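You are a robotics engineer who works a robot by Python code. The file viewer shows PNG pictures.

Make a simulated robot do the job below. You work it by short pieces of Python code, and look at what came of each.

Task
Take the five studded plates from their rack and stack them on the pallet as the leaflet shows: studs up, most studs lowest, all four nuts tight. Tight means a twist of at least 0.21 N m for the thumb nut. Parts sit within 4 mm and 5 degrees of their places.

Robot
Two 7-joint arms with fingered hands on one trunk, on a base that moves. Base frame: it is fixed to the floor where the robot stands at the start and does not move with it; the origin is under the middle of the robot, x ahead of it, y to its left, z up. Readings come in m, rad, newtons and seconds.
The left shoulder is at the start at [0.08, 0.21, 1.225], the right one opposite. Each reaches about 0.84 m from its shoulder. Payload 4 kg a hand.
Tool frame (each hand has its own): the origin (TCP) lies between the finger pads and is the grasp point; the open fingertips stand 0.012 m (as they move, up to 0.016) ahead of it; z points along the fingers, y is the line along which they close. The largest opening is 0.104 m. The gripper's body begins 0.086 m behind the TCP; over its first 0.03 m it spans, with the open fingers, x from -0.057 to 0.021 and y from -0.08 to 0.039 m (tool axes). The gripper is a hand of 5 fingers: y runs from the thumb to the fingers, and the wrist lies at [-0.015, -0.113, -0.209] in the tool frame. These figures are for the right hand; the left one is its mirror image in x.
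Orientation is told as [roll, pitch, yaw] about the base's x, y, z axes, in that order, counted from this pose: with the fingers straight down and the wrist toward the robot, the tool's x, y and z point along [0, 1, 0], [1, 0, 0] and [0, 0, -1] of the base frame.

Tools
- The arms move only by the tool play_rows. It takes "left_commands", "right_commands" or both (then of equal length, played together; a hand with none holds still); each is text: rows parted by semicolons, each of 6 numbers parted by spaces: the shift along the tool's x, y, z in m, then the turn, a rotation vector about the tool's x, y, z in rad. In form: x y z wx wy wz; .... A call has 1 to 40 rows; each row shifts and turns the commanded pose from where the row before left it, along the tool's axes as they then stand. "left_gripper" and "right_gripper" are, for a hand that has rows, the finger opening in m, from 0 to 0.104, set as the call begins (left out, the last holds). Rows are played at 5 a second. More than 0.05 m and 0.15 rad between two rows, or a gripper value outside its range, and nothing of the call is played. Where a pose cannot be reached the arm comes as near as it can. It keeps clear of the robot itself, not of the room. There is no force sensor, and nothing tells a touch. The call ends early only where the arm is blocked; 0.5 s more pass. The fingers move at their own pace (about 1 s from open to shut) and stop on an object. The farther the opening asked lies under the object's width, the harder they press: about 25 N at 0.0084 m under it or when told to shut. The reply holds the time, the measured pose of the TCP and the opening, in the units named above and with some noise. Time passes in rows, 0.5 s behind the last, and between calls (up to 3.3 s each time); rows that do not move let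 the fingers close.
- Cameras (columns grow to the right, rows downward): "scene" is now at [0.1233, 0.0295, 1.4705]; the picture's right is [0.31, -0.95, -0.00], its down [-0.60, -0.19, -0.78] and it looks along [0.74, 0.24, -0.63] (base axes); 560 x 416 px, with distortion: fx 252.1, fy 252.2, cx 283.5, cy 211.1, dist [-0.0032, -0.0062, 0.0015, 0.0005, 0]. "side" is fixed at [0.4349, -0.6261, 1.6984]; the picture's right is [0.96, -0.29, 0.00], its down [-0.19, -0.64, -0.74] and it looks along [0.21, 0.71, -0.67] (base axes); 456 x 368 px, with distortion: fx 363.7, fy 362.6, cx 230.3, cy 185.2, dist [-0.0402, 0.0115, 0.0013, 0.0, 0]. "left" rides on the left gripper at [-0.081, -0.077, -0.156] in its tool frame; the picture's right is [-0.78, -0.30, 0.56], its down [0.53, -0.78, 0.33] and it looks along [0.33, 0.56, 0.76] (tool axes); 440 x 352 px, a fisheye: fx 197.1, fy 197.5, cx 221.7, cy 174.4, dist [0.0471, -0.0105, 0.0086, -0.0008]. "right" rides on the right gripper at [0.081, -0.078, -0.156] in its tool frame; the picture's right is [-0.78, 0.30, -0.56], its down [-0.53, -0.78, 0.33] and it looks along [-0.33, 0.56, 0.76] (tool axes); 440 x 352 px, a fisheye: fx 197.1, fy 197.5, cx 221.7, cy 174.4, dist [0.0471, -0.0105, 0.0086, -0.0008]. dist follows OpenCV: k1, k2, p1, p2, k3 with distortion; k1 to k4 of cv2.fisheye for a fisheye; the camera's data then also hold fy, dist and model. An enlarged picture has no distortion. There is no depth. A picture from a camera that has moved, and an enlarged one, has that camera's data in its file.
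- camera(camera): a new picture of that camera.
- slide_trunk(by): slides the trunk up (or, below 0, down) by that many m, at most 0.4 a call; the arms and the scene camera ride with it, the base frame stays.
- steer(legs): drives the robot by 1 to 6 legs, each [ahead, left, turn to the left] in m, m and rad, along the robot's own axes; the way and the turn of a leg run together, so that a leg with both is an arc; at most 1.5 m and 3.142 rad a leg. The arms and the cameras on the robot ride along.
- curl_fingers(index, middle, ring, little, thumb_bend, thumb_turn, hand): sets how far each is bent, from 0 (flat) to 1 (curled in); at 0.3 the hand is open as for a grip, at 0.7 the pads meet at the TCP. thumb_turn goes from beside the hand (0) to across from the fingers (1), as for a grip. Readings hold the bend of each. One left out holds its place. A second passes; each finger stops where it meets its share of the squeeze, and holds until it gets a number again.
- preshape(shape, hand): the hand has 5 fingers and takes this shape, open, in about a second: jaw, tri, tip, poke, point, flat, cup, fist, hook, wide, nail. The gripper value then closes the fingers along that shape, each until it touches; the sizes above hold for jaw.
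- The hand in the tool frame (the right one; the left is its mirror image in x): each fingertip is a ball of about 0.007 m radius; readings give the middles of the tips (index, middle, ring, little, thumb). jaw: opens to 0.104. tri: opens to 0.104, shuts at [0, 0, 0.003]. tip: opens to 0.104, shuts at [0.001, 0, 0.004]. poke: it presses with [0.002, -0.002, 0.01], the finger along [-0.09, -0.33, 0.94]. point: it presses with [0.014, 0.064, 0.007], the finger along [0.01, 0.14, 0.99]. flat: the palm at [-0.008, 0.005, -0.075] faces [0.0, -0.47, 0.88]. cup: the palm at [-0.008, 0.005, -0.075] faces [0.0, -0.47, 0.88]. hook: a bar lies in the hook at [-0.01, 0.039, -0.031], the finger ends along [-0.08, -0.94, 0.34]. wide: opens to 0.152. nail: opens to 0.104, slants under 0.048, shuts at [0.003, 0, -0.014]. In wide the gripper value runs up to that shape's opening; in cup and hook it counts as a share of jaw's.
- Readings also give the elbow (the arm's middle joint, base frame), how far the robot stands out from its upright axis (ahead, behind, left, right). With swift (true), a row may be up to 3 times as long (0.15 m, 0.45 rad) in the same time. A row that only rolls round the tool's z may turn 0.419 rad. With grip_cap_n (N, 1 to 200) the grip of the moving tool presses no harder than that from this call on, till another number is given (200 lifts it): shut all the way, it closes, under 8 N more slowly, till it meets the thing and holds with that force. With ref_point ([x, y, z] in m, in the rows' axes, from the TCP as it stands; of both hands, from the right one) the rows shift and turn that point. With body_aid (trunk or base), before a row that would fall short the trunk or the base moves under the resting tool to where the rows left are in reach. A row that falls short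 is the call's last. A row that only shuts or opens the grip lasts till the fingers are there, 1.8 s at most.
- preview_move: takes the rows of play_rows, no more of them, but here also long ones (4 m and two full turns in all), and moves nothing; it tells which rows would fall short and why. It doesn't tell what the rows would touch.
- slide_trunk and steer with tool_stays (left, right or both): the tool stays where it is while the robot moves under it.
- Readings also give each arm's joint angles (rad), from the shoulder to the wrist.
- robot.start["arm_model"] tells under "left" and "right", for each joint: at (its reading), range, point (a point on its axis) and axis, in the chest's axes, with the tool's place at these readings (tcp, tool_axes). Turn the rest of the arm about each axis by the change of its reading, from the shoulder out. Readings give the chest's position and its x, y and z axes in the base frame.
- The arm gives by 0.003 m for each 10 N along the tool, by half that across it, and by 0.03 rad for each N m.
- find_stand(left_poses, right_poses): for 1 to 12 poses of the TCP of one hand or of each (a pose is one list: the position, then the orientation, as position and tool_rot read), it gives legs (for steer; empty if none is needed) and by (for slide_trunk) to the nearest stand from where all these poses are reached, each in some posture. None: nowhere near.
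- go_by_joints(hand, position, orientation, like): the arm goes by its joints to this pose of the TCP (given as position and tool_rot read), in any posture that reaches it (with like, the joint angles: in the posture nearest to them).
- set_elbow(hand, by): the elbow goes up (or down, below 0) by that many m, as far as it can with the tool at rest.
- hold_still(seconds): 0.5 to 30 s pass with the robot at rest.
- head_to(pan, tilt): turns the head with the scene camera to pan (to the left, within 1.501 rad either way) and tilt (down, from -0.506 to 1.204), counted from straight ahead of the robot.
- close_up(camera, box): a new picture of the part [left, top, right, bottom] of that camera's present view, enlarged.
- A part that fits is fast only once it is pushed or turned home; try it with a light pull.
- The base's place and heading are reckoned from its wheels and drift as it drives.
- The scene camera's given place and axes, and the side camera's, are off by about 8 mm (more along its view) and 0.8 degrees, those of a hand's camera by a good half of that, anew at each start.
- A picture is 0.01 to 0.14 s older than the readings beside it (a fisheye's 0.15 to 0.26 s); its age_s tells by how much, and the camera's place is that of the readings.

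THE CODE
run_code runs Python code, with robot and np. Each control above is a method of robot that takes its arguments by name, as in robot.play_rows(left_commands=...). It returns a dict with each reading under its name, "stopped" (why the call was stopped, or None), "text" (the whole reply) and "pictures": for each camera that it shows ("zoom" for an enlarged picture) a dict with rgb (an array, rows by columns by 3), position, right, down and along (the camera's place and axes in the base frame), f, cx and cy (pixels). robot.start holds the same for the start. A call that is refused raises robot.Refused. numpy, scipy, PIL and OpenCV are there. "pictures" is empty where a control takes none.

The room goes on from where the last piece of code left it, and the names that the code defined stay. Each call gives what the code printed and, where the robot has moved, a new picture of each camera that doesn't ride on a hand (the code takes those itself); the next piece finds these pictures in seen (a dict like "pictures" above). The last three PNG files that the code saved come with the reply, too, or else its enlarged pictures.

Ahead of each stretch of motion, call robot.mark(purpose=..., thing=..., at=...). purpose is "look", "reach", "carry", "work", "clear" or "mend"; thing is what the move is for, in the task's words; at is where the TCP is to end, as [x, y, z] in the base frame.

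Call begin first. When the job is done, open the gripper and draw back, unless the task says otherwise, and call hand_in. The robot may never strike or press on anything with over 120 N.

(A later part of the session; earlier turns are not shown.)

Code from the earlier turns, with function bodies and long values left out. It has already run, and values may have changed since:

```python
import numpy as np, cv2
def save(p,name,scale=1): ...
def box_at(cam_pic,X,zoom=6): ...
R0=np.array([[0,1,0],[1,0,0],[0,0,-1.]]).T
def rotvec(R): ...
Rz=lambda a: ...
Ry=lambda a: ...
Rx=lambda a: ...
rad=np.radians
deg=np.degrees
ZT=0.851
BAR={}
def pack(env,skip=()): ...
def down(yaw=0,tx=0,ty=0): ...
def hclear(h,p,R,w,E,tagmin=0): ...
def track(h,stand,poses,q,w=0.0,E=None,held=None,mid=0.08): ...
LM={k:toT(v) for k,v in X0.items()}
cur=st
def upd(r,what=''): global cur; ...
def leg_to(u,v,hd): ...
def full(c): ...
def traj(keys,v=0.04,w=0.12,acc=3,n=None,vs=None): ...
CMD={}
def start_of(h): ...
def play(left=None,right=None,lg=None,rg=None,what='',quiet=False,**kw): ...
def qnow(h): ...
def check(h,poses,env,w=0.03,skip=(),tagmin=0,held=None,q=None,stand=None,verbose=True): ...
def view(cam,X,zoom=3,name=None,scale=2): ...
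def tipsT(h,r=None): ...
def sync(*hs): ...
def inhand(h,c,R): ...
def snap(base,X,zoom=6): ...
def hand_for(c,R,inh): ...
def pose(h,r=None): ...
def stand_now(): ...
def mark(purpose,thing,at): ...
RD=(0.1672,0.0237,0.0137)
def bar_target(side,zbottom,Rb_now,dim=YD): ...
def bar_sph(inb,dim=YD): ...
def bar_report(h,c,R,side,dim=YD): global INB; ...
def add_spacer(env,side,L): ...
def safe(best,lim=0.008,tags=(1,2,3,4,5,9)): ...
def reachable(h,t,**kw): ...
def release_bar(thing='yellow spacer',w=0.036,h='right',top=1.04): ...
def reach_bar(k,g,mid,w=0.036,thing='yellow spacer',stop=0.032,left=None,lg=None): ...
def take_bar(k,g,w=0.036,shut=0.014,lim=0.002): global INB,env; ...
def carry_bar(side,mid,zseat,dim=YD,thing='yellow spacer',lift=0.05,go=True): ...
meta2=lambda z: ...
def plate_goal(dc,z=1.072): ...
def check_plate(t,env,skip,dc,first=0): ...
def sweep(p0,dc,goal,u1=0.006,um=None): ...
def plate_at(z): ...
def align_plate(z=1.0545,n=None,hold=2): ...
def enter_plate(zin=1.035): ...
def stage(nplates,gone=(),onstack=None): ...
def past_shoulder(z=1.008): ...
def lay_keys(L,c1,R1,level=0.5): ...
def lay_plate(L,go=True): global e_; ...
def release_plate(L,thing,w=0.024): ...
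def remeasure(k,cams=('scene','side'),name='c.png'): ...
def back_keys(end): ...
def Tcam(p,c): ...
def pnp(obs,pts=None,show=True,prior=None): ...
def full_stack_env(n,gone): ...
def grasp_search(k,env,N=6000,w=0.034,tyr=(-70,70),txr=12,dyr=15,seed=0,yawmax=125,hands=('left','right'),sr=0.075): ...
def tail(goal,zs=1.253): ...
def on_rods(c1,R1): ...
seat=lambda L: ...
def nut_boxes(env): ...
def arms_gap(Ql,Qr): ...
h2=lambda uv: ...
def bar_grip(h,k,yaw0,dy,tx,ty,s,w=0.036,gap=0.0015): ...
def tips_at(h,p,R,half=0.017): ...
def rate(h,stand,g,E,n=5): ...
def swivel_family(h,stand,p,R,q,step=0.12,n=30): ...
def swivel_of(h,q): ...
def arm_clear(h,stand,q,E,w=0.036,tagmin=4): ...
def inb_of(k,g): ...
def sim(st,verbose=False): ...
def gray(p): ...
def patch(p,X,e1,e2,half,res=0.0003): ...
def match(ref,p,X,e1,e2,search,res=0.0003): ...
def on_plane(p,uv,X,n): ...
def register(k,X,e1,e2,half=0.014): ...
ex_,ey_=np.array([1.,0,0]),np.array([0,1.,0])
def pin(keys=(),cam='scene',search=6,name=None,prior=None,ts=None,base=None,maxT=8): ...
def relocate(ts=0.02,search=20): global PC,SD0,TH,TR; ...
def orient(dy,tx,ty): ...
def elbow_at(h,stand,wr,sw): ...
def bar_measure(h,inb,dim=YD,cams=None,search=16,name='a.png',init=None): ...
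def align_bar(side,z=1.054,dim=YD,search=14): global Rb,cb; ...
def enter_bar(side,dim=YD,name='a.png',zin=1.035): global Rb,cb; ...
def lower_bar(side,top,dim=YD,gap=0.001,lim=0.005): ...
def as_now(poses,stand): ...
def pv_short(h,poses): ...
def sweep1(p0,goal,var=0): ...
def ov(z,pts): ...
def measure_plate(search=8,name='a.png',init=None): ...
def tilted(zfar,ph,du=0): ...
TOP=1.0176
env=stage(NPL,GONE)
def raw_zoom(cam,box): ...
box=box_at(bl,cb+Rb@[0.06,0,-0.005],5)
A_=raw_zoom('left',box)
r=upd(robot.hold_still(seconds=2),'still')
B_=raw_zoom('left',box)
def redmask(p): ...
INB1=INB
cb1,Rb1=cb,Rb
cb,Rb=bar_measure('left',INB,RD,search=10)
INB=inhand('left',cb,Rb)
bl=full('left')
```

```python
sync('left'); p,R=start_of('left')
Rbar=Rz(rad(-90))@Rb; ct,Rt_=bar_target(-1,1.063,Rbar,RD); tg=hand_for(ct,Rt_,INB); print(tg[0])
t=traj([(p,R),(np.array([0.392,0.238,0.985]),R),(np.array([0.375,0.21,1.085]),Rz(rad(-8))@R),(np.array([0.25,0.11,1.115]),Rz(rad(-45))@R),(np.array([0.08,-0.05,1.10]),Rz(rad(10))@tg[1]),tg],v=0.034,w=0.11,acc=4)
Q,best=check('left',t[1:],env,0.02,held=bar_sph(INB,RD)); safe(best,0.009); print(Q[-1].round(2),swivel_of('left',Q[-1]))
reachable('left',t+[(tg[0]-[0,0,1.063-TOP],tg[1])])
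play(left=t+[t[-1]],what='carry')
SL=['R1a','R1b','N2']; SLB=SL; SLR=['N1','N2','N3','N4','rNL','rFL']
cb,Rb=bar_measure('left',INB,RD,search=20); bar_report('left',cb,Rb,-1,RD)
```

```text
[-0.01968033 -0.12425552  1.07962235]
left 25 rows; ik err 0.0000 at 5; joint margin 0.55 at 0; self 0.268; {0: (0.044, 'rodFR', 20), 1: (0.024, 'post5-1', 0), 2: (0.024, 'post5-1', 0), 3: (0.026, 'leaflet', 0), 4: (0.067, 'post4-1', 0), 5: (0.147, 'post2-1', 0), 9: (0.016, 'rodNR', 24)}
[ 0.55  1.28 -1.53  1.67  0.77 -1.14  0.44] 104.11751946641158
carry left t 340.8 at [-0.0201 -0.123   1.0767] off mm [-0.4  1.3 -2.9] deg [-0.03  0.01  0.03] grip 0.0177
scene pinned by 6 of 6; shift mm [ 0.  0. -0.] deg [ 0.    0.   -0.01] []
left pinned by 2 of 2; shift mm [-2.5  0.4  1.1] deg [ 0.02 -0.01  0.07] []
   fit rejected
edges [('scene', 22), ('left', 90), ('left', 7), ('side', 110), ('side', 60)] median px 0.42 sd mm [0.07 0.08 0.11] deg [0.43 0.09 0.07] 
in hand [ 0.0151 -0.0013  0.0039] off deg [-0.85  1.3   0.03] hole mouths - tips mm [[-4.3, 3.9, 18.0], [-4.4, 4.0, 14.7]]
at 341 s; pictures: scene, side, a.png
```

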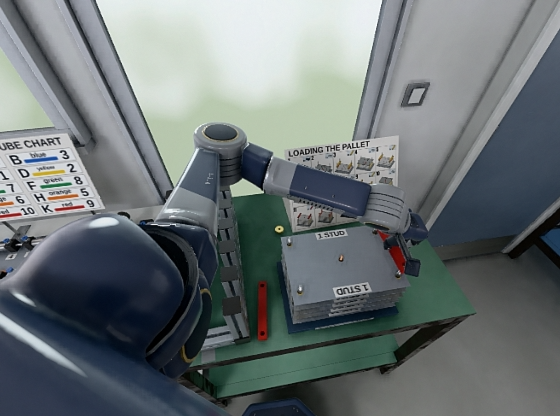

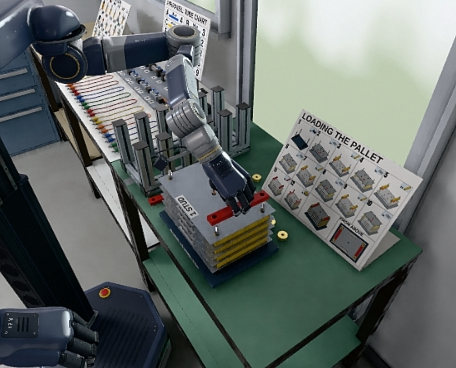

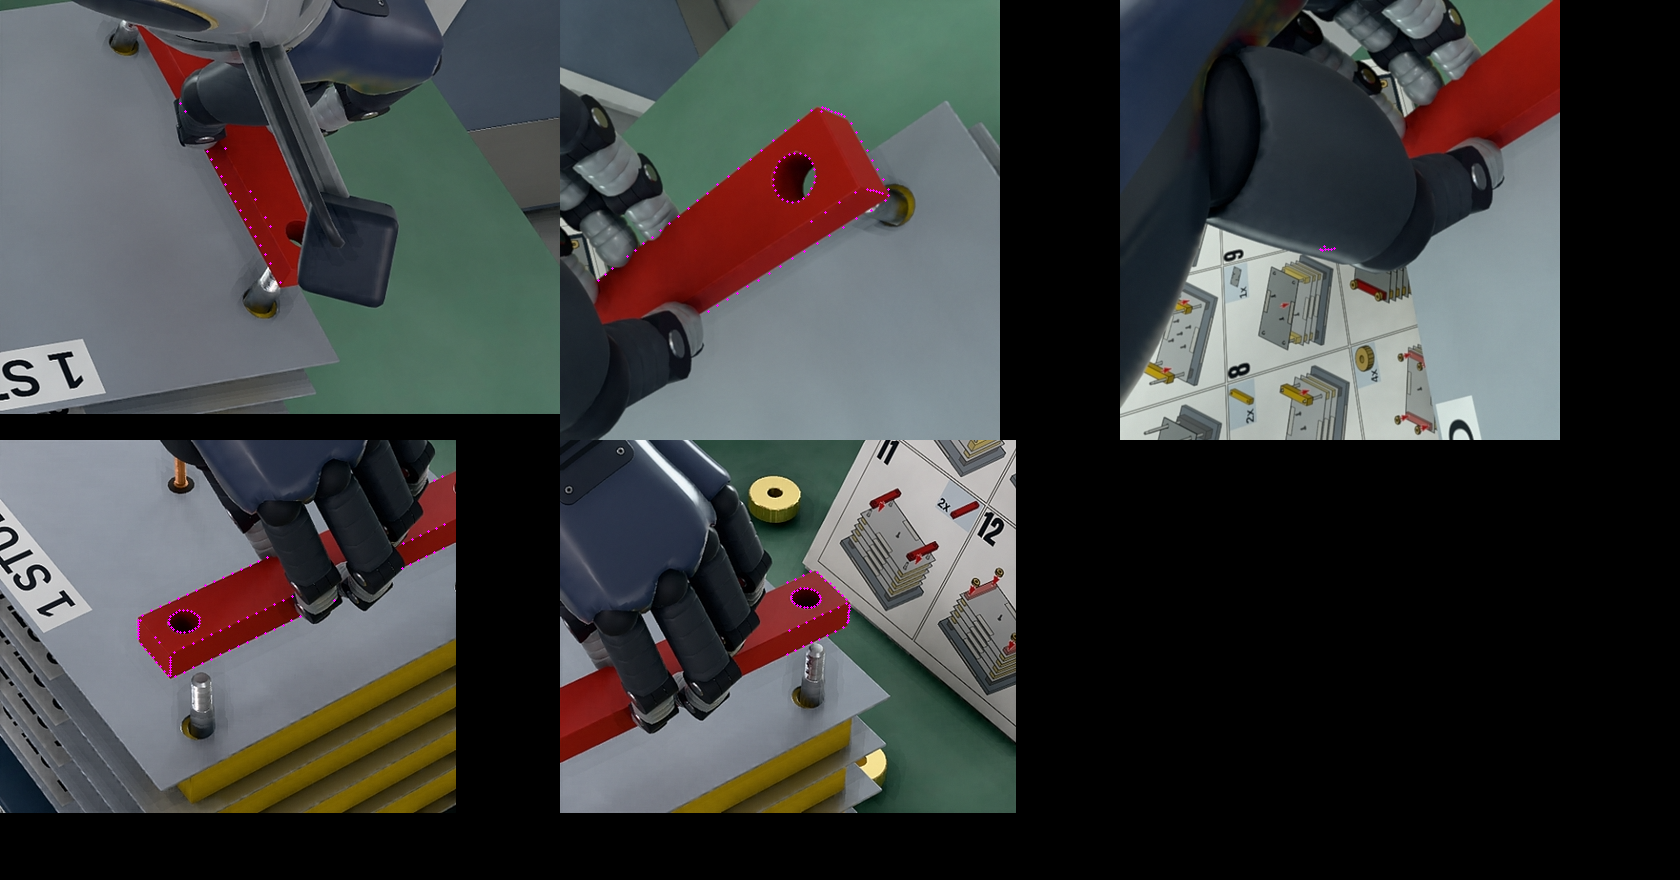

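```python
align_bar(-1,1.053,RD)
```

```text
left 3 rows; ik err 0.0000 at 0; joint margin 0.68 at 0; self 0.274; {0: (0.039, 'stack', 2), 1: (0.062, 'rodNR', 2), 2: (0.127, 'rodNR', 2), 3: (0.169, 'rodNR', 2), 4: (0.195, 'stud_0', 2), 5: (0.201, 'post2-1', 2)}
align left t 341.7 at [-0.0171 -0.1262  1.0673] off mm [-1.4  2.2 -1.9] deg [0.05 0.04 0.07] grip 0.0179
scene pinned by 6 of 6; shift mm [-0.   0.1  0. ] deg [ 0.    0.   -0.01] []
left pinned by 2 of 2; shift mm [-1.7  0.3  0.8] deg [-0.   -0.02  0.08] []
   fit rejected
edges [('scene', 28), ('left', 90), ('left', 0), ('side', 101), ('side', 64)] median px 0.53 sd mm [0.11 0.1  0.14] deg [0.45 0.1  0.09] 
in hand [ 0.0163 -0.0013  0.0055] off deg [-0.21  1.04 -0.68] hole mouths - tips mm [[0.3, 1.8, 7.4], [0.3, 0.1, 4.8]]
at 342 s; pictures: scene, side, a.png
```

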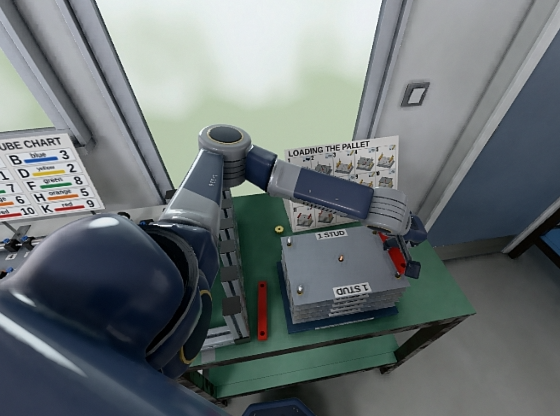

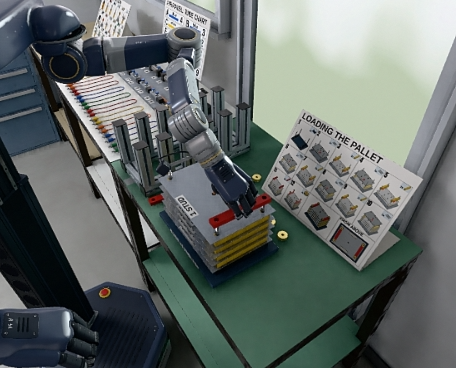

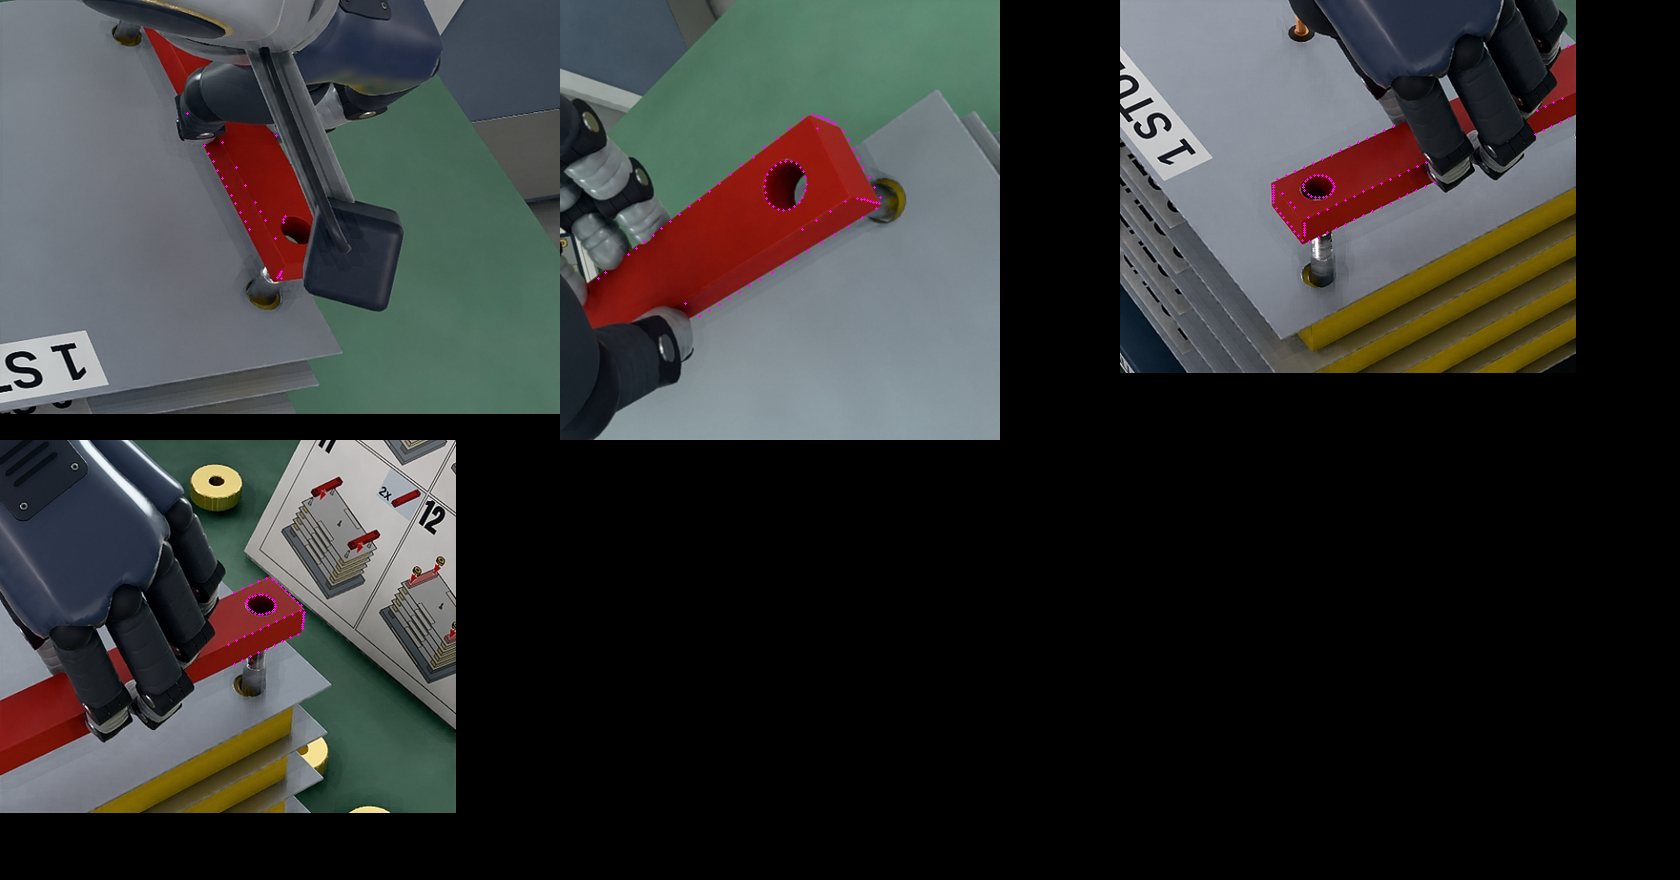

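```python
enter_bar(-1,RD,zin=1.036)
lower_bar(-1,TOP,RD,gap=0.0005,lim=0.004)
cb,Rb=bar_measure('left',INB,RD,search=12); bar_report('left',cb,Rb,-1,RD); print(cb, cb[2]-RD[2]-TOP, (tipsT('left')[:,2]-TOP).round(4))
```

```text
enter left t 343.5 at [-0.0176 -0.1274  1.0515] off mm [-1.4  2.2 -0.6] deg [-0.08 -0.11 -0.04] grip 0.0177
scene pinned by 7 of 7; shift mm [ 0.  0. -0.] deg [ 0.    0.01 -0.  ] []
left pinned by 2 of 2; shift mm [-1.5  0.8  0.8] deg [ 0.09 -0.08  0.16] []
   fit rejected
edges [('scene', 5), ('left', 98), ('side', 108), ('side', 62)] median px 0.51 sd mm [0.1  0.09 0.14] deg [0.54 0.12 0.08] 
in hand [0.0146 0.0001 0.0052] off deg [-0.03 -0.84 -0.02] hole mouths - tips mm [[-1.4, -1.5, -10.5], [-1.4, -1.6, -8.6]]
left 5 rows; ik err 0.0000 at 0; joint margin 0.73 at 0; self 0.273; {0: (0.002, 'stack', 4), 1: (0.035, 'rodNR', 4), 2: (0.094, 'rodNR', 4), 3: (0.139, 'stack', 4), 4: (0.161, 'stud_0', 4), 5: (0.169, 'post2-1', 4)}
lower left t 345.1 at [-0.0149 -0.127   1.0327] off mm [-0.4  1.1 -0.5] deg [-0.   -0.02 -0.28] grip 0.0178
scene pinned by 7 of 7; shift mm [-0.1  0.2  0.1] deg [ 0.01  0.   -0.  ] []
left pinned by 2 of 2; shift mm [-3.   0.8  2. ] deg [ 0.08 -0.29  0.13] []
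   fit rejected
edges [('scene', 1), ('left', 93), ('left', 9), ('side', 113), ('side', 59)] median px 0.53 sd mm [0.08 0.09 0.14] deg [0.57 0.11 0.08] 
in hand [ 0.0143 -0.0017  0.0043] off deg [0.42 0.43 0.34] hole mouths - tips mm [[0.3, 0.3, -27.2], [0.3, 1.1, -28.3]]
[-1.30444578e-04 -1.24315484e-01  1.03265614e+00] 0.0013561387063178998 [0.0105 0.0146 0.0236 0.0384 0.0124]
at 345 s; pictures: scene, side, a.png
```

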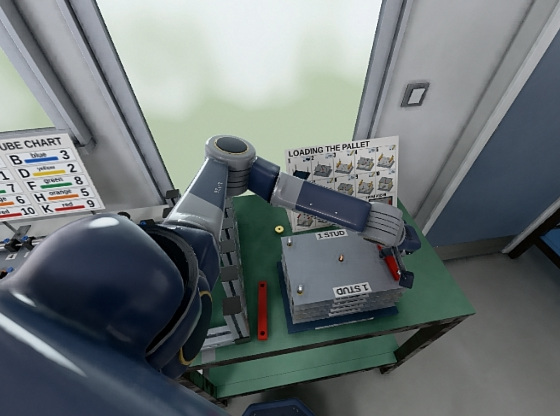

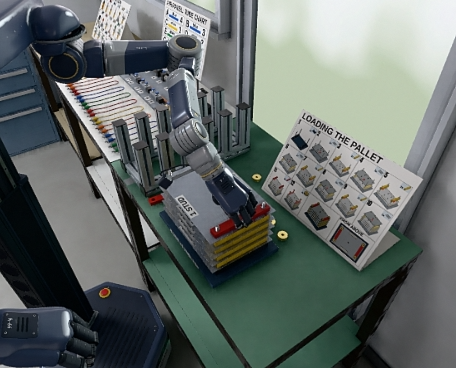

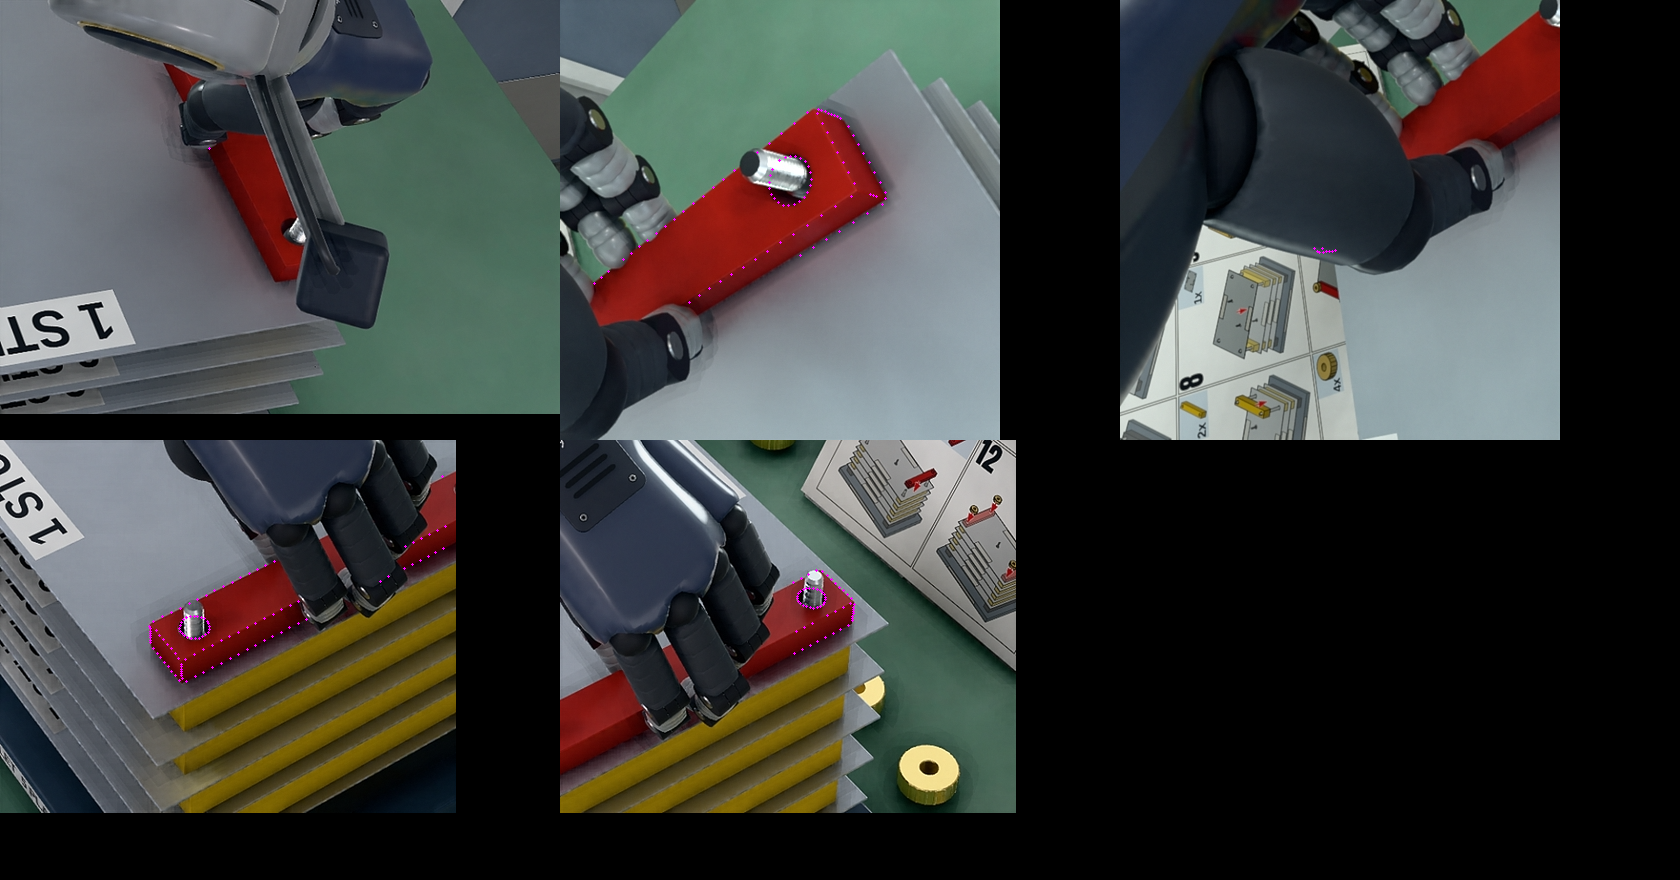

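```python
env['redR']=(np.array([0,-0.1247,TOP+0.007]),np.eye(3),np.array([0.0838,0.012,0.007]))
E1=pack(env,('table','R1')); cR,anR=BAR['R1']; axR=np.array([np.cos(anR),np.sin(anR),0])
rg=np.random.default_rng(3); res={}
for h,sg in (('left',-1),('right',1)):
    out=[]
    for _ in range(5000):
        ty,dy,tx,s=rg.uniform(0,45),rg.uniform(-8,30),rg.uniform(-8,10),rg.uniform(-0.078,-0.045)
        g_=bar_grip(h,'R1',anR+sg*np.pi/2,-sg*dy,tx,-sg*ty,s,w=0.034,gap=0.0008); tp=tips_at(h,*g_)[:,2]-ZT
        if tp[0]>0.0115 or tp[4]>0.0125: continue
        d,n,tg,wr=hclear(h,*g_,0.034,E1)
        out.append((round(d,4),n,int(tg),round(ty),round(dy),round(tx),round(s,3),round(deg(np.arcsin(g_[1][:,1]@axR))),(tp*1000).round().tolist(),wr.round(2).tolist()))
    out.sort(reverse=True); res[h]=out
    for tymax in (15,25,35,45):
        for dymax in (10,20,30):
            o=[o for o in out if o[3]<=tymax and o[4]<=dymax][0]; print(h,tymax,dymax,[x if isinstance(x,(str,list)) else float(x) for x in o])
```

```text
left 15 10 [-0.0183, 'post0-1', 1.0, 14.0, 7.0, 2.0, -0.073, 7.0, [8.0, 12.0, 20.0, 35.0, 12.0], [-0.14, 0.33, 1.08]]
left 15 20 [-0.0142, 'post0-1', 1.0, 15.0, 19.0, -1.0, -0.078, 18.0, [8.0, 12.0, 20.0, 35.0, 10.0], [-0.17, 0.33, 1.07]]
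left 15 30 [-0.01, 'post0-1', 1.0, 15.0, 27.0, 2.0, -0.077, 28.0, [8.0, 12.0, 20.0, 36.0, 11.0], [-0.18, 0.32, 1.07]]
left 25 10 [-0.0022, 'rackbase', 0.0, 25.0, 6.0, 2.0, -0.077, 7.0, [8.0, 15.0, 26.0, 43.0, 12.0], [-0.18, 0.34, 1.06]]
left 25 20 [0.0002, 'rackbase', 0.0, 25.0, 19.0, -3.0, -0.076, 18.0, [7.0, 14.0, 25.0, 42.0, 9.0], [-0.2, 0.33, 1.05]]
left 25 30 [0.0027, 'rackbase', 0.0, 25.0, 29.0, 2.0, -0.076, 30.0, [8.0, 15.0, 26.0, 43.0, 12.0], [-0.22, 0.3, 1.06]]
left 35 10 [-0.0015, 'rackbase', 0.0, 35.0, 9.0, 0.0, -0.076, 9.0, [8.0, 18.0, 30.0, 49.0, 12.0], [-0.22, 0.34, 1.04]]
left 35 20 [0.0006, 'rackbase', 0.0, 30.0, 20.0, 1.0, -0.076, 20.0, [8.0, 16.0, 28.0, 46.0, 12.0], [-0.22, 0.31, 1.06]]
left 35 30 [0.004, 'rackbase', 0.0, 34.0, 28.0, 0.0, -0.056, 28.0, [8.0, 17.0, 30.0, 48.0, 12.0], [-0.23, 0.29, 1.05]]
left 45 10 [-0.0013, 'rackbase', 0.0, 36.0, 10.0, 0.0, -0.074, 10.0, [8.0, 18.0, 31.0, 49.0, 12.0], [-0.22, 0.33, 1.04]]
left 45 20 [0.0009, 'rackbase', 0.0, 37.0, 20.0, 0.0, -0.052, 20.0, [8.0, 18.0, 31.0, 49.0, 12.0], [-0.22, 0.31, 1.04]]
left 45 30 [0.0056, 'rackbase', 0.0, 41.0, 28.0, -1.0, -0.045, 27.0, [8.0, 19.0, 32.0, 51.0, 12.0], [-0.24, 0.29, 1.03]]
right 15 10 [-0.0035, 'post0-1', 1.0, 15.0, 4.0, -7.0, -0.063, 2.0, [11.0, 15.0, 23.0, 39.0, 9.0], [-0.16, 0.1, 1.06]]
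right 15 20 [-0.0031, 'post0-1', 1.0, 13.0, 19.0, -5.0, -0.047, 18.0, [10.0, 14.0, 21.0, 36.0, 9.0], [-0.16, 0.12, 1.06]]
right 15 30 [-0.0013, 'post0-1', 1.0, 7.0, 27.0, -6.0, -0.056, 26.0, [11.0, 13.0, 19.0, 32.0, 9.0], [-0.17, 0.12, 1.06]]
right 25 10 [-0.0012, 'post0-1', 1.0, 23.0, -4.0, -8.0, -0.068, -7.0, [11.0, 17.0, 27.0, 43.0, 10.0], [-0.16, 0.09, 1.05]]
right 25 20 [-0.0012, 'post0-1', 1.0, 23.0, -4.0, -8.0, -0.068, -7.0, [11.0, 17.0, 27.0, 43.0, 10.0], [-0.16, 0.09, 1.05]]
right 25 30 [-0.0012, 'post0-1', 1.0, 23.0, -4.0, -8.0, -0.068, -7.0, [11.0, 17.0, 27.0, 43.0, 10.0], [-0.16, 0.09, 1.05]]
right 35 10 [-0.0007, 'rackbase', 1.0, 32.0, -7.0, -6.0, -0.046, -10.0, [8.0, 17.0, 29.0, 47.0, 9.0], [-0.17, 0.09, 1.04]]
right 35 20 [-0.0007, 'rackbase', 1.0, 32.0, -7.0, -6.0, -0.046, -10.0, [8.0, 17.0, 29.0, 47.0, 9.0], [-0.17, 0.09, 1.04]]
right 35 30 [-0.0007, 'rackbase', 1.0, 32.0, -7.0, -6.0, -0.046, -10.0, [8.0, 17.0, 29.0, 47.0, 9.0], [-0.17, 0.09, 1.04]]
right 45 10 [-0.0, 'rackbase', 1.0, 42.0, -7.0, -8.0, -0.049, -12.0, [8.0, 19.0, 33.0, 52.0, 9.0], [-0.19, 0.08, 1.02]]
right 45 20 [-0.0, 'rackbase', 1.0, 42.0, -7.0, -8.0, -0.049, -12.0, [8.0, 19.0, 33.0, 52.0, 9.0], [-0.19, 0.08, 1.02]]
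right 45 30 [-0.0, 'rackbase', 1.0, 42.0, -7.0, -8.0, -0.049, -12.0, [8.0, 19.0, 33.0, 52.0, 9.0], [-0.19, 0.08, 1.02]]
at 345 s; pictures: none, as the robot has not moved
```

```python
def drag_result(d,th,L=0.105):
    H0=LM['R1a'].copy(); ph0=th-anR; ph=2*np.arctan(np.tan(ph0/2)*np.exp(-d/L)); an=th-ph
    H=H0-d*np.array([np.cos(th),np.sin(th),0]); return H,H+0.06975*np.array([np.cos(an),np.sin(an),0]),an
BAR0=BAR['R1']
for d_,th in ((0.075,35),(0.085,35),(0.085,45),(0.095,40),(0.10,48)):
    H,c_,an=drag_result(d_,rad(th)); BAR['R1']=(c_,an); out=[]
    for ty in (4,8,12):
        for dy in (3,7,11):
            for tx in (-1,2):
                for s in (0.0,-0.008,-0.016):
                    g_=bar_grip('left','R1',an-np.pi/2,dy,tx,ty,s,w=0.034,gap=0.0008); dd,n,tg,wr=hclear('left',*g_,0.034,E1)
                    out.append((round(float(dd),4),n,int(tg),ty,dy,tx,s))
    corner=np.array([-0.112,0.16,0])-c_; 
    print(d_,th,'hole',H.round(3)[:2],'centre',c_.round(3)[:2],round(deg(an)),'to pallet %.3f'%(abs(corner[:2]@[-np.sin(an),np.cos(an)])-0.012))
    for ty in (4,8,12): print('    ',max(o for o in out if o[3]==ty),max(o for o in out if o[3]==ty and o[6]>-0.01 and o[4]<10))
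BAR['R1']=BAR0
```

```text
0.075 35 hole [-0.162  0.186] centre [-0.094  0.203] 14 to pallet 0.025
     (-0.0076, 'post0-1', 2, 4, 11, -1, -0.016) (-0.0188, 'post0-1', 2, 4, 7, -1, -0.008)
     (0.0022, 'post0-1', 2, 8, 11, 2, -0.016) (-0.0101, 'post0-1', 2, 8, 7, -1, -0.008)
     (0.0046, 'post0-1', 2, 12, 11, 2, -0.008) (0.0005, 'post0-1', 2, 12, 7, 2, -0.008)
0.085 35 hole [-0.17  0.18] centre [-0.103  0.199] 16 to pallet 0.023
     (0.0007, 'pallet', 0, 4, 11, -1, -0.016) (-0.0079, 'post0-1', 2, 4, 7, -1, -0.008)
     (0.0021, 'pallet', 0, 8, 11, -1, -0.008) (0.0012, 'post0-1', 2, 8, 7, 2, -0.008)
     (0.0038, 'pallet', 0, 12, 11, -1, 0.0) (0.0031, 'pallet', 0, 12, 7, 2, 0.0)
0.085 45 hole [-0.161  0.169] centre [-0.096  0.194] 21 to pallet 0.014
     (-0.0033, 'post0-1', 2, 4, 11, -1, -0.008) (-0.0084, 'post0-1', 2, 4, 7, -1, -0.008)
     (-0.001, 'post0-1', 2, 8, 11, -1, 0.0) (-0.0028, 'pallet', 0, 8, 7, -1, -0.008)
     (-0.0009, 'pallet', 0, 12, 11, -1, 0.0) (-0.0012, 'pallet', 0, 12, 7, -1, 0.0)
0.095 40 hole [-0.173  0.168] centre [-0.108  0.192] 20 to pallet 0.017
     (-0.0007, 'pallet', 0, 4, 3, -1, -0.016) (-0.0041, 'pallet', 0, 4, 7, -1, -0.008)
     (-0.0006, 'pallet', 0, 8, 3, -1, -0.016) (-0.002, 'pallet', 0, 8, 7, -1, 0.0)
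     (-0.0008, 'pallet', 0, 12, 3, -1, -0.016) (-0.0024, 'pallet', 0, 12, 7, -1, 0.0)
0.1 48 hole [-0.168  0.154] centre [-0.105  0.185] 26 to pallet 0.007
     (-0.0073, 'pallet', 0, 4, 11, -1, 0.0) (-0.008, 'pallet', 0, 4, 7, -1, 0.0)
     (-0.0075, 'pallet', 0, 8, 11, 2, 0.0) (-0.0081, 'pallet', 0, 8, 7, -1, 0.0)
     (-0.0076, 'pallet', 0, 12, 11, 2, 0.0) (-0.0083, 'pallet', 0, 12, 7, 2, 0.0)
at 345 s; pictures: none, as the robot has not moved
```

```python
for d_,th in ((0.065,5),(0.075,0),(0.075,8),(0.075,16),(0.085,0),(0.085,8),(0.085,16)):
    H,c_,an=drag_result(d_,rad(th)); BAR['R1']=(c_,an); out=[]
    for ty in (4,8,12):
        for dy in (-3,-7,-11):
            for tx in (-4,-1,2):
                for s in (0.0,-0.008,-0.016):
                    g_=bar_grip('right','R1',an+np.pi/2,dy,tx,-ty,s,w=0.034,gap=0.0008); dd,n,tg,wr=hclear('right',*g_,0.034,E1)
                    out.append((round(float(dd),4),n,int(tg),ty,dy,tx,s))
    print(d_,th,'hole',H.round(3)[:2],'centre',c_.round(3)[:2],round(deg(an)))
    for ty in (4,8,12): print('    ',max(o for o in out if o[3]==ty),max(o for o in out if o[3]==ty and o[6]>-0.01 and o[4]>-10))
BAR['R1']=BAR0
# pose for the pull: index tip in the near hole
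def tip_tool(h,w,i=0):
    s=w/0.104; op=np.array([[0.006,0.059,0.003],[-0.011,0.059,0.004],[-0.028,0.06,0],[-0.043,0.057,-0.019],[0,-0.06,0.002]]); sh=np.array([[0.006,0.007,0.004],[-0.011,0.007,0.004],[-0.027,0.008,0],[-0.042,0.01,-0.012],[0,-0.008,0.003]])
    return (sh*(1-s)+op*s)[i]*[-1 if h=='left' else 1,1,1]
for w in (0.022,0.034):
    out=[]
    for yaw in (60,66,72,78,84):
        for ty in (15,20,25,30):
            for tx in (-4,0,4,8):
                R=Rz(rad(yaw))@R0@Ry(rad(-ty))@Rx(rad(tx)); p=LM['R1a']+[0,0,0.0036]-R@tip_tool('right',w); dd,n,tg,wr=hclear('right',p,R,w,E1)
                out.append((round(float(dd),4),n,int(tg),yaw,ty,tx,wr.round(3).tolist()))
    for ty in (15,20,25,30): print(w,max(o for o in out if o[4]==ty))
```

```text
0.065 5 hole [-0.165  0.223] centre [-0.096  0.222] -1
     (-0.0123, 'stack', 2, 4, -11, 2, -0.016) (-0.0219, 'stack', 2, 4, -7, 2, -0.008)
     (-0.0018, 'stack', 2, 8, -11, 2, -0.016) (-0.0132, 'stack', 2, 8, -7, 2, -0.008)
     (0.0029, 'rackbase', 0, 12, -11, -4, -0.016) (-0.0033, 'stack', 2, 12, -7, 2, -0.008)
0.075 0 hole [-0.176  0.229] centre [-0.106  0.225] -3
     (0.0001, 'stack', 2, 4, -11, -4, -0.016) (-0.0105, 'stack', 2, 4, -7, 2, -0.008)
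     (0.0013, 'post0-1', 1, 8, -11, -4, -0.016) (-0.0029, 'stack', 2, 8, -7, -1, -0.008)
     (0.0015, 'post0-1', 1, 12, -11, -4, -0.016) (0.0003, 'post0-1', 1, 12, -7, -4, -0.008)
0.075 8 hole [-0.175  0.218] centre [-0.105  0.22 ] 1
     (-0.0065, 'stack', 2, 4, -11, -4, -0.016) (-0.0186, 'stack', 2, 4, -7, 2, -0.008)
     (0.0037, 'stack', 2, 8, -11, -4, -0.016) (-0.0084, 'stack', 2, 8, -7, 2, -0.008)
     (0.0073, 'rackbase', 0, 12, -11, -4, -0.016) (0.0022, 'stack', 2, 12, -7, 2, -0.008)
0.075 16 hole [-0.173  0.208] centre [-0.103  0.214] 5
     (-0.0143, 'stack', 2, 4, -11, -4, -0.016) (-0.0269, 'stack', 2, 4, -7, 2, -0.008)
     (-0.0041, 'stack', 2, 8, -11, 2, -0.016) (-0.0164, 'stack', 2, 8, -7, 2, -0.008)
     (0.0067, 'stack', 2, 12, -11, 2, -0.016) (-0.0057, 'stack', 2, 12, -7, 2, -0.008)
0.085 0 hole [-0.186  0.229] centre [-0.116  0.225] -3
     (0.0032, 'rackbase', 0, 4, -7, -4, -0.016) (-0.0023, 'post0-1', 1, 4, -7, 2, -0.008)
     (0.0039, 'rackbase', 0, 8, -11, -4, -0.016) (0.0014, 'rackbase', 0, 8, -7, -4, -0.008)
     (0.0042, 'post0-1', 1, 12, -11, -4, -0.016) (0.0016, 'rackbase', 0, 12, -7, -4, -0.008)
0.085 8 hole [-0.185  0.217] centre [-0.115  0.219] 2
     (0.0025, 'stack', 2, 4, -11, -4, -0.016) (-0.0107, 'stack', 2, 4, -7, 2, -0.008)
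     (0.0101, 'rackbase', 0, 8, -11, -4, -0.016) (0.0001, 'stack', 2, 8, -7, 2, -0.008)
     (0.0099, 'post0-1', 1, 12, -11, -4, -0.016) (0.0077, 'rackbase', 0, 12, -7, -4, -0.008)
0.085 16 hole [-0.182  0.205] centre [-0.113  0.213] 6
     (-0.006, 'stack', 2, 4, -11, -4, -0.016) (-0.0191, 'stack', 2, 4, -7, 2, -0.008)
     (0.0043, 'stack', 2, 8, -11, 2, -0.016) (-0.0082, 'stack', 2, 8, -7, 2, -0.008)
     (0.0137, 'post0-1', 1, 12, -11, -1, -0.016) (0.0026, 'stack', 2, 12, -7, 2, -0.008)
0.022 (0.0116, 'post0-1', 1, 60, 15, -4, [-0.202, 0.118, 1.07])
0.022 (0.0131, 'stack', 1, 72, 20, -4, [-0.193, 0.105, 1.066])
0.022 (0.0152, 'post0-1', 1, 78, 25, -4, [-0.196, 0.1, 1.061])
0.022 (0.0162, 'post0-1', 1, 84, 30, -4, [-0.199, 0.092, 1.055])
0.034 (0.0135, 'stack', 1, 60, 15, -4, [-0.205, 0.113, 1.069])
0.034 (0.0145, 'post0-1', 1, 60, 20, -4, [-0.22, 0.122, 1.066])
0.034 (0.0136, 'pallet', 0, 66, 25, -4, [-0.223, 0.117, 1.061])
0.034 (0.0136, 'pallet', 0, 66, 30, -4, [-0.238, 0.124, 1.054])
at 345 s; pictures: none, as the robot has not moved
```

```python
def yaw_range(h,stand,rod,z=1.05,q0=None,y0=None):
    sg=-1 if h=='left' else 1; y0=(deg(stand[2])+sg*50) if y0 is None else y0
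    q=np.array([0.7,1.3,-1.3,1.7,1.1,-1.3,0.0]) if q0 is None else q0; p=np.r_[LM[rod][:2],z]
    Q,inf=track(h,stand,[(p,down(rad(y0)))]*3,q); q=Q[-1]
    if inf[-1,0]>1e-3: return None
    out=[]
    for s in (-1,1):
        ys=y0+s*np.arange(10,260,10); Q,inf=track(h,stand,[(p,down(rad(y))) for y in ys],q)
        bad=np.where((inf[:,0]>1e-3)|(inf[:,2]<0.03)|(inf[:,1]<0.021))[0]; out.append(ys[bad[0]]-s*10 if len(bad) else ys[-1])
    return int(out[0]),int(out[1])
print(qnow('right'))
st=stand_now()
for z in (1.3,1.38,1.46):
    print('here',z,[(k,yaw_range('left',(st[0],st[1],st[2],z),k)) for k in ('rNL','rFL','rNR','rFR')])
for s3 in ((-0.43,0.0,0),(-0.43,0.06,0)):
  for z in (1.25,1.3,1.38,1.46):
    print(s3,z,[(h[0],k,yaw_range(h,s3+(z,),k)) for h,k in (('left','rNL'),('left','rFL'),('right','rNR'),('right','rFR'),('right','rNL'),('right','rFL'))])
```

```text
[ 1.484  0.967 -0.871  1.85   1.398 -1.749 -0.489]
here 1.3 [('rNL', (-297, 22)), ('rFL', (-247, 72)), ('rNR', (-207, 52)), ('rFR', (-157, 52))]
here 1.38 [('rNL', (-297, -17)), ('rFL', (-247, 152)), ('rNR', (-227, 62)), ('rFR', (-157, 52))]
here 1.46 [('rNL', (-297, 12)), ('rFL', (-247, 152)), ('rNR', (-197, 72)), ('rFR', (-147, 42))]
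(-0.43, 0.0, 0) 1.25 [('l', 'rNL', (-220, 80)), ('l', 'rFL', (-150, 120)), ('r', 'rNR', (-80, 220)), ('r', 'rFR', (-120, 150)), ('r', 'rNL', (-80, 190)), ('r', 'rFL', (-60, 140))]
(-0.43, 0.0, 0) 1.3 [('l', 'rNL', (-250, 70)), ('l', 'rFL', (-160, 120)), ('r', 'rNR', (-70, 250)), ('r', 'rFR', (-120, 160)), ('r', 'rNL', (-80, 200)), ('r', 'rFL', (-80, 140))]
(-0.43, 0.0, 0) 1.38 [('l', 'rNL', (-250, 40)), ('l', 'rFL', (-200, 120)), ('r', 'rNR', (-40, 250)), ('r', 'rFR', (-120, 200)), ('r', 'rNL', (-80, 240)), ('r', 'rFL', (-70, 140))]
(-0.43, 0.0, 0) 1.46 [('l', 'rNL', (-250, 50)), ('l', 'rFL', (-190, 160)), ('r', 'rNR', (-50, 250)), ('r', 'rFR', (-160, 190)), ('r', 'rNL', (-40, 230)), ('r', 'rFL', (-60, 120))]
(-0.43, 0.06, 0) 1.25 [('l', 'rNL', (-210, 70)), ('l', 'rFL', (-160, 110)), ('r', 'rNR', (-90, 240)), ('r', 'rFR', (-130, 150)), ('r', 'rNL', (-80, 200)), ('r', 'rFL', (-70, 150))]
(-0.43, 0.06, 0) 1.3 [('l', 'rNL', (-250, 70)), ('l', 'rFL', (-170, 110)), ('r', 'rNR', (-80, 240)), ('r', 'rFR', (-120, 160)), ('r', 'rNL', (-70, 220)), ('r', 'rFL', (-80, 160))]
(-0.43, 0.06, 0) 1.38 [('l', 'rNL', (-250, 30)), ('l', 'rFL', (-190, 40)), ('r', 'rNR', (-50, 240)), ('r', 'rFR', (-50, 200)), ('r', 'rNL', (-70, 250)), ('r', 'rFL', (-80, 150))]
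(-0.43, 0.06, 0) 1.46 [('l', 'rNL', (-250, 30)), ('l', 'rFL', (-190, 80)), ('r', 'rNR', (-70, 240)), ('r', 'rFR', (-80, 190)), ('r', 'rNL', (-30, 240)), ('r', 'rFL', (-90, 140))]
at 345 s; pictures: none, as the robot has not moved
```

```python
S3=(-0.435,0.03,0.0); st=stand_now()
p,R=start_of('left'); e=pose('left')[0]-p
waitL=(np.array([0.135,0.17,1.16]),down(rad(-93),0,rad(3)))
mark('clear','red clamp bar',waitL[0])
p1=p+[0,0,-0.001]
t=[(p1,R)]*2+traj([(p1,R),(p1+[0,0,0.04],R),(p1+[0.015,0.04,0.085],R),waitL],v=0.044,w=0.135,acc=2.5)
Q,best=check('left',[(a+e,b) for a,b in t],env,0.036); safe(best,0.01); reachable('left',t)
play(left=t+[t[-1]],lg=0.036,what='release')
cb,Rb=bar_measure('left',INB,RD,cams=('scene','side'),search=10,init=(cb,Rb)); bar_report('left',cb,Rb,-1,RD); print(cb)
lg_=leg_to(*S3); print(lg_); st=stand_now(); E=pack(env)
for f_ in np.linspace(0,1,6):
    s_=(st[0]+(S3[0]-st[0])*f_,st[1]+(S3[1]-st[1])*f_,st[2]+(S3[2]-st[2])*f_,st[3])
    print(round(f_,1),[(h,)+tuple(arm_clear(h,s_,qnow(h),E,0.036,0)) for h in('left','right')])
```

```text
left 14 rows; ik err 0.0000 at 13; joint margin 0.33 at 13; self 0.240; {0: (0.004, 'stack', 1), 1: (0.031, 'redR', 1), 2: (0.093, 'rodNR', 1), 3: (0.138, 'stack', 1), 4: (0.16, 'stud_0', 1), 5: (0.181, 'post11', 13)}
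release left t 348.8 at [0.1323 0.1708 1.1567] off mm [-2.7  0.8 -3.3] deg [-0.   -0.04 -0.03] grip 0.0351
scene pinned by 15 of 15; shift mm [-0.   0.1 -0. ] deg [0. 0. 0.] []
edges [('scene', 145), ('scene', 62), ('side', 153), ('side', 58)] median px 0.25 sd mm [0.07 0.04 0.06] deg [0.29 0.06 0.04] 
in hand [-0.1228  0.301   0.1188] off deg [-0.93  0.01 -0.01] hole mouths - tips mm [[0.7, 1.1, -28.8], [0.7, 1.1, -28.9]]
[ 1.77927794e-04 -1.23585802e-01  1.03154945e+00]
[0.08177735117855792, -0.20738341096161544, 0.8367200483952498]
0.0 [('left', 0.11349876134991259, 'rodFL'), ('right', 0.37345207644034406, 'stack')]
0.2 [('left', 0.10453825199657599, 'post3-1'), ('right', 0.3214386487683776, 'stack')]
0.4 [('left', 0.10269921074467214, 'post3-1'), ('right', 0.28142417520891355, 'stack')]
0.6 [('left', 0.10160890446484472, 'post2-1'), ('right', 0.2542478192497773, 'stack')]
0.8 [('left', 0.1057800013582328, 'post2-1'), ('right', 0.2372694289269523, 'rodNR')]
1.0 [('left', 0.1020589565750849, 'post11'), ('right', 0.22038707271242708, 'redR')]
at 349 s; pictures: scene, side, a.png
```

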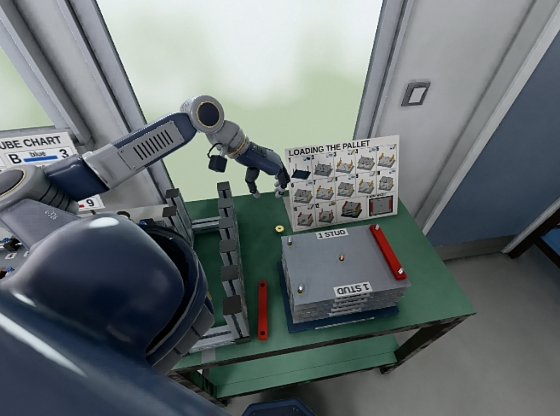

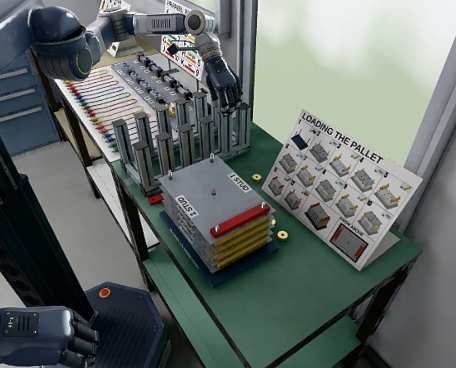

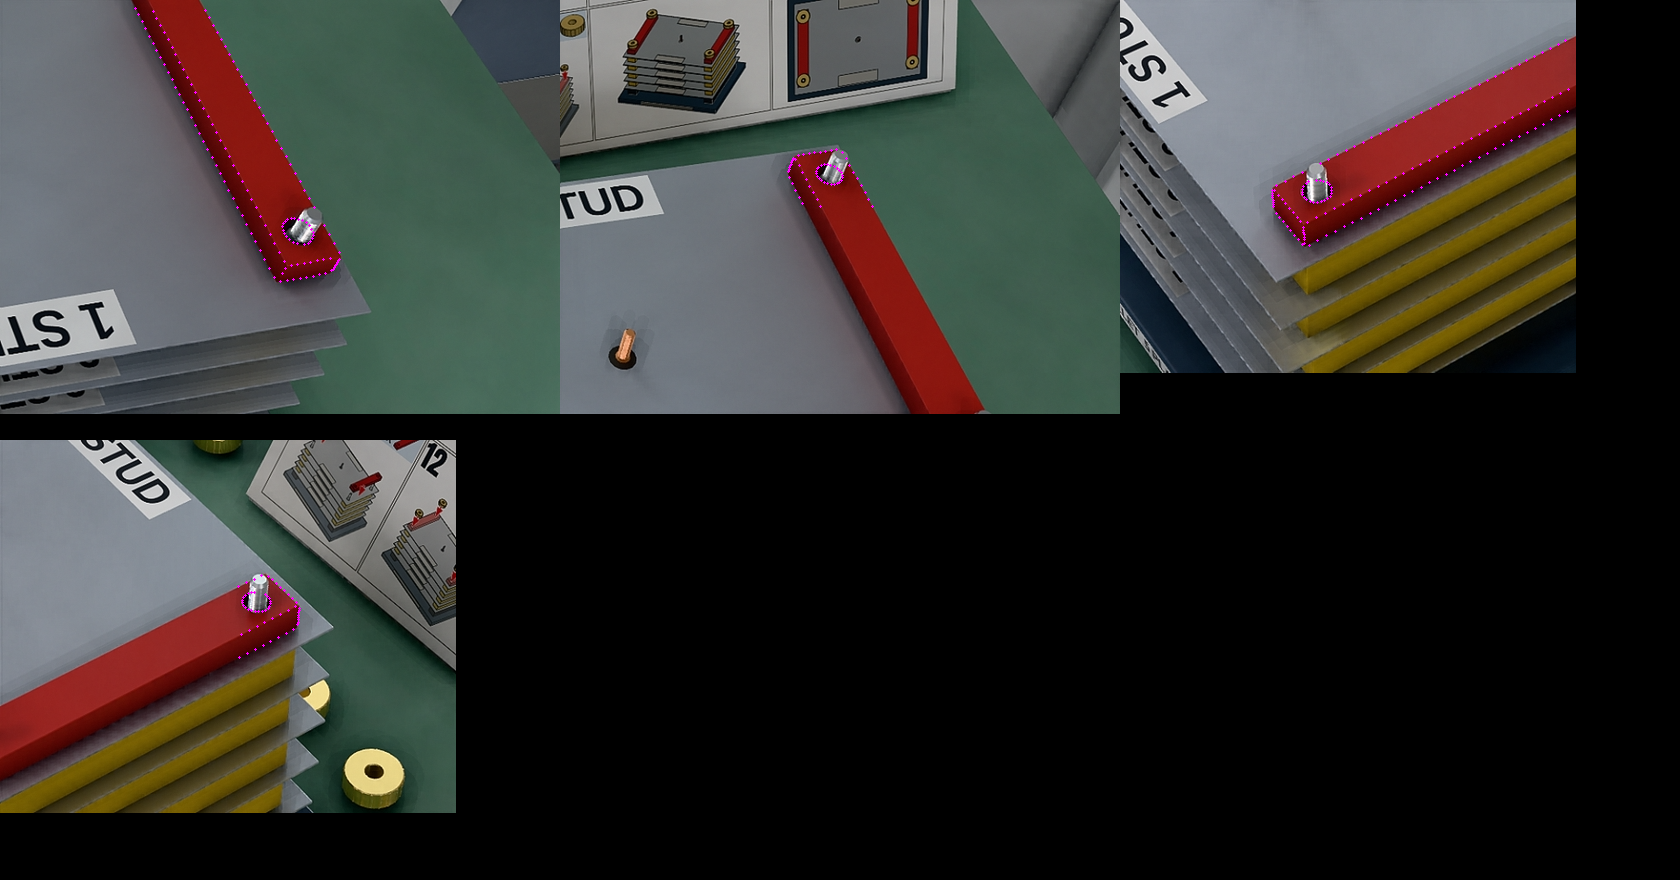

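```python
bs=pin(SL+['rNL','rFL','rNR','rFR']); bd=full('side')
for i,(uu,vv) in enumerate(((0.082,0.022),(0.082,-0.022),(-0.086,0.022),(-0.086,-0.022))): register('Td%d'%i,np.array([uu,vv,TOP]),ex_,ey_,0.011)
mark('reach','red clamp bar',LM['R1a']+[0,-0.02,0.008])
r=upd(robot.steer(legs=[lg_]),'steer'); CMD.clear(); print(np.round(stand_now(),4))
r=upd(robot.head_to(pan=0.12,tilt=0.85),'head')
SL=['R1a','R1b','N2','rNL','rFL','rNR','rFR']
relocate()
for h in ('left','right'): b_=pin(SL,h,10,prior=(0.01,0.02)); print(h,pose(h)[0])
print(np.round(stand_now(),4)); save(snap(full('scene'),np.array([-0.05,0.2,0.88]),3),'a.png',2)
```

```text
scene pinned by 19 of 19; shift mm [-0. -0.  0.] deg [0.01 0.01 0.  ] []
Td0 [0.0817 0.0221 1.018 ] ncc 0.99 err mm 0.03
Td1 [ 0.0817 -0.0219  1.0179] ncc 0.99 err mm 0.18
Td2 [-0.0862  0.0221  1.018 ] ncc 0.99 err mm 0.16
Td3 [-0.0862 -0.0218  1.018 ] ncc 1.00 err mm 0.10
[-0.4386  0.031  -0.008   1.3392]
scene pinned by 23 of 23; shift mm [-2.6 -1.1 -0.2] deg [0.   0.   0.07] []
scene pinned by 23 of 23; shift mm [ 0.  -0.3 -0.3] deg [0.03 0.   0.01] []
scene pinned by 23 of 23; shift mm [-0.1  0.1  0.1] deg [-0.01  0.    0.  ] []
left pinned by 17 of 17; shift mm [-0.6 -2.1 -0.9] deg [-0.16 -0.15 -0.04] []
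left [-0.00705847  0.39556446  1.157     ]
right pinned by 21 of 21; shift mm [-1.5  0.6 -1.4] deg [-0.01  0.09 -0.03] []
right [-0.05340635 -0.3482489   1.1605    ]
[-0.4413  0.0298 -0.0067  1.3392]
at 353 s; pictures: scene, side, a.png
```

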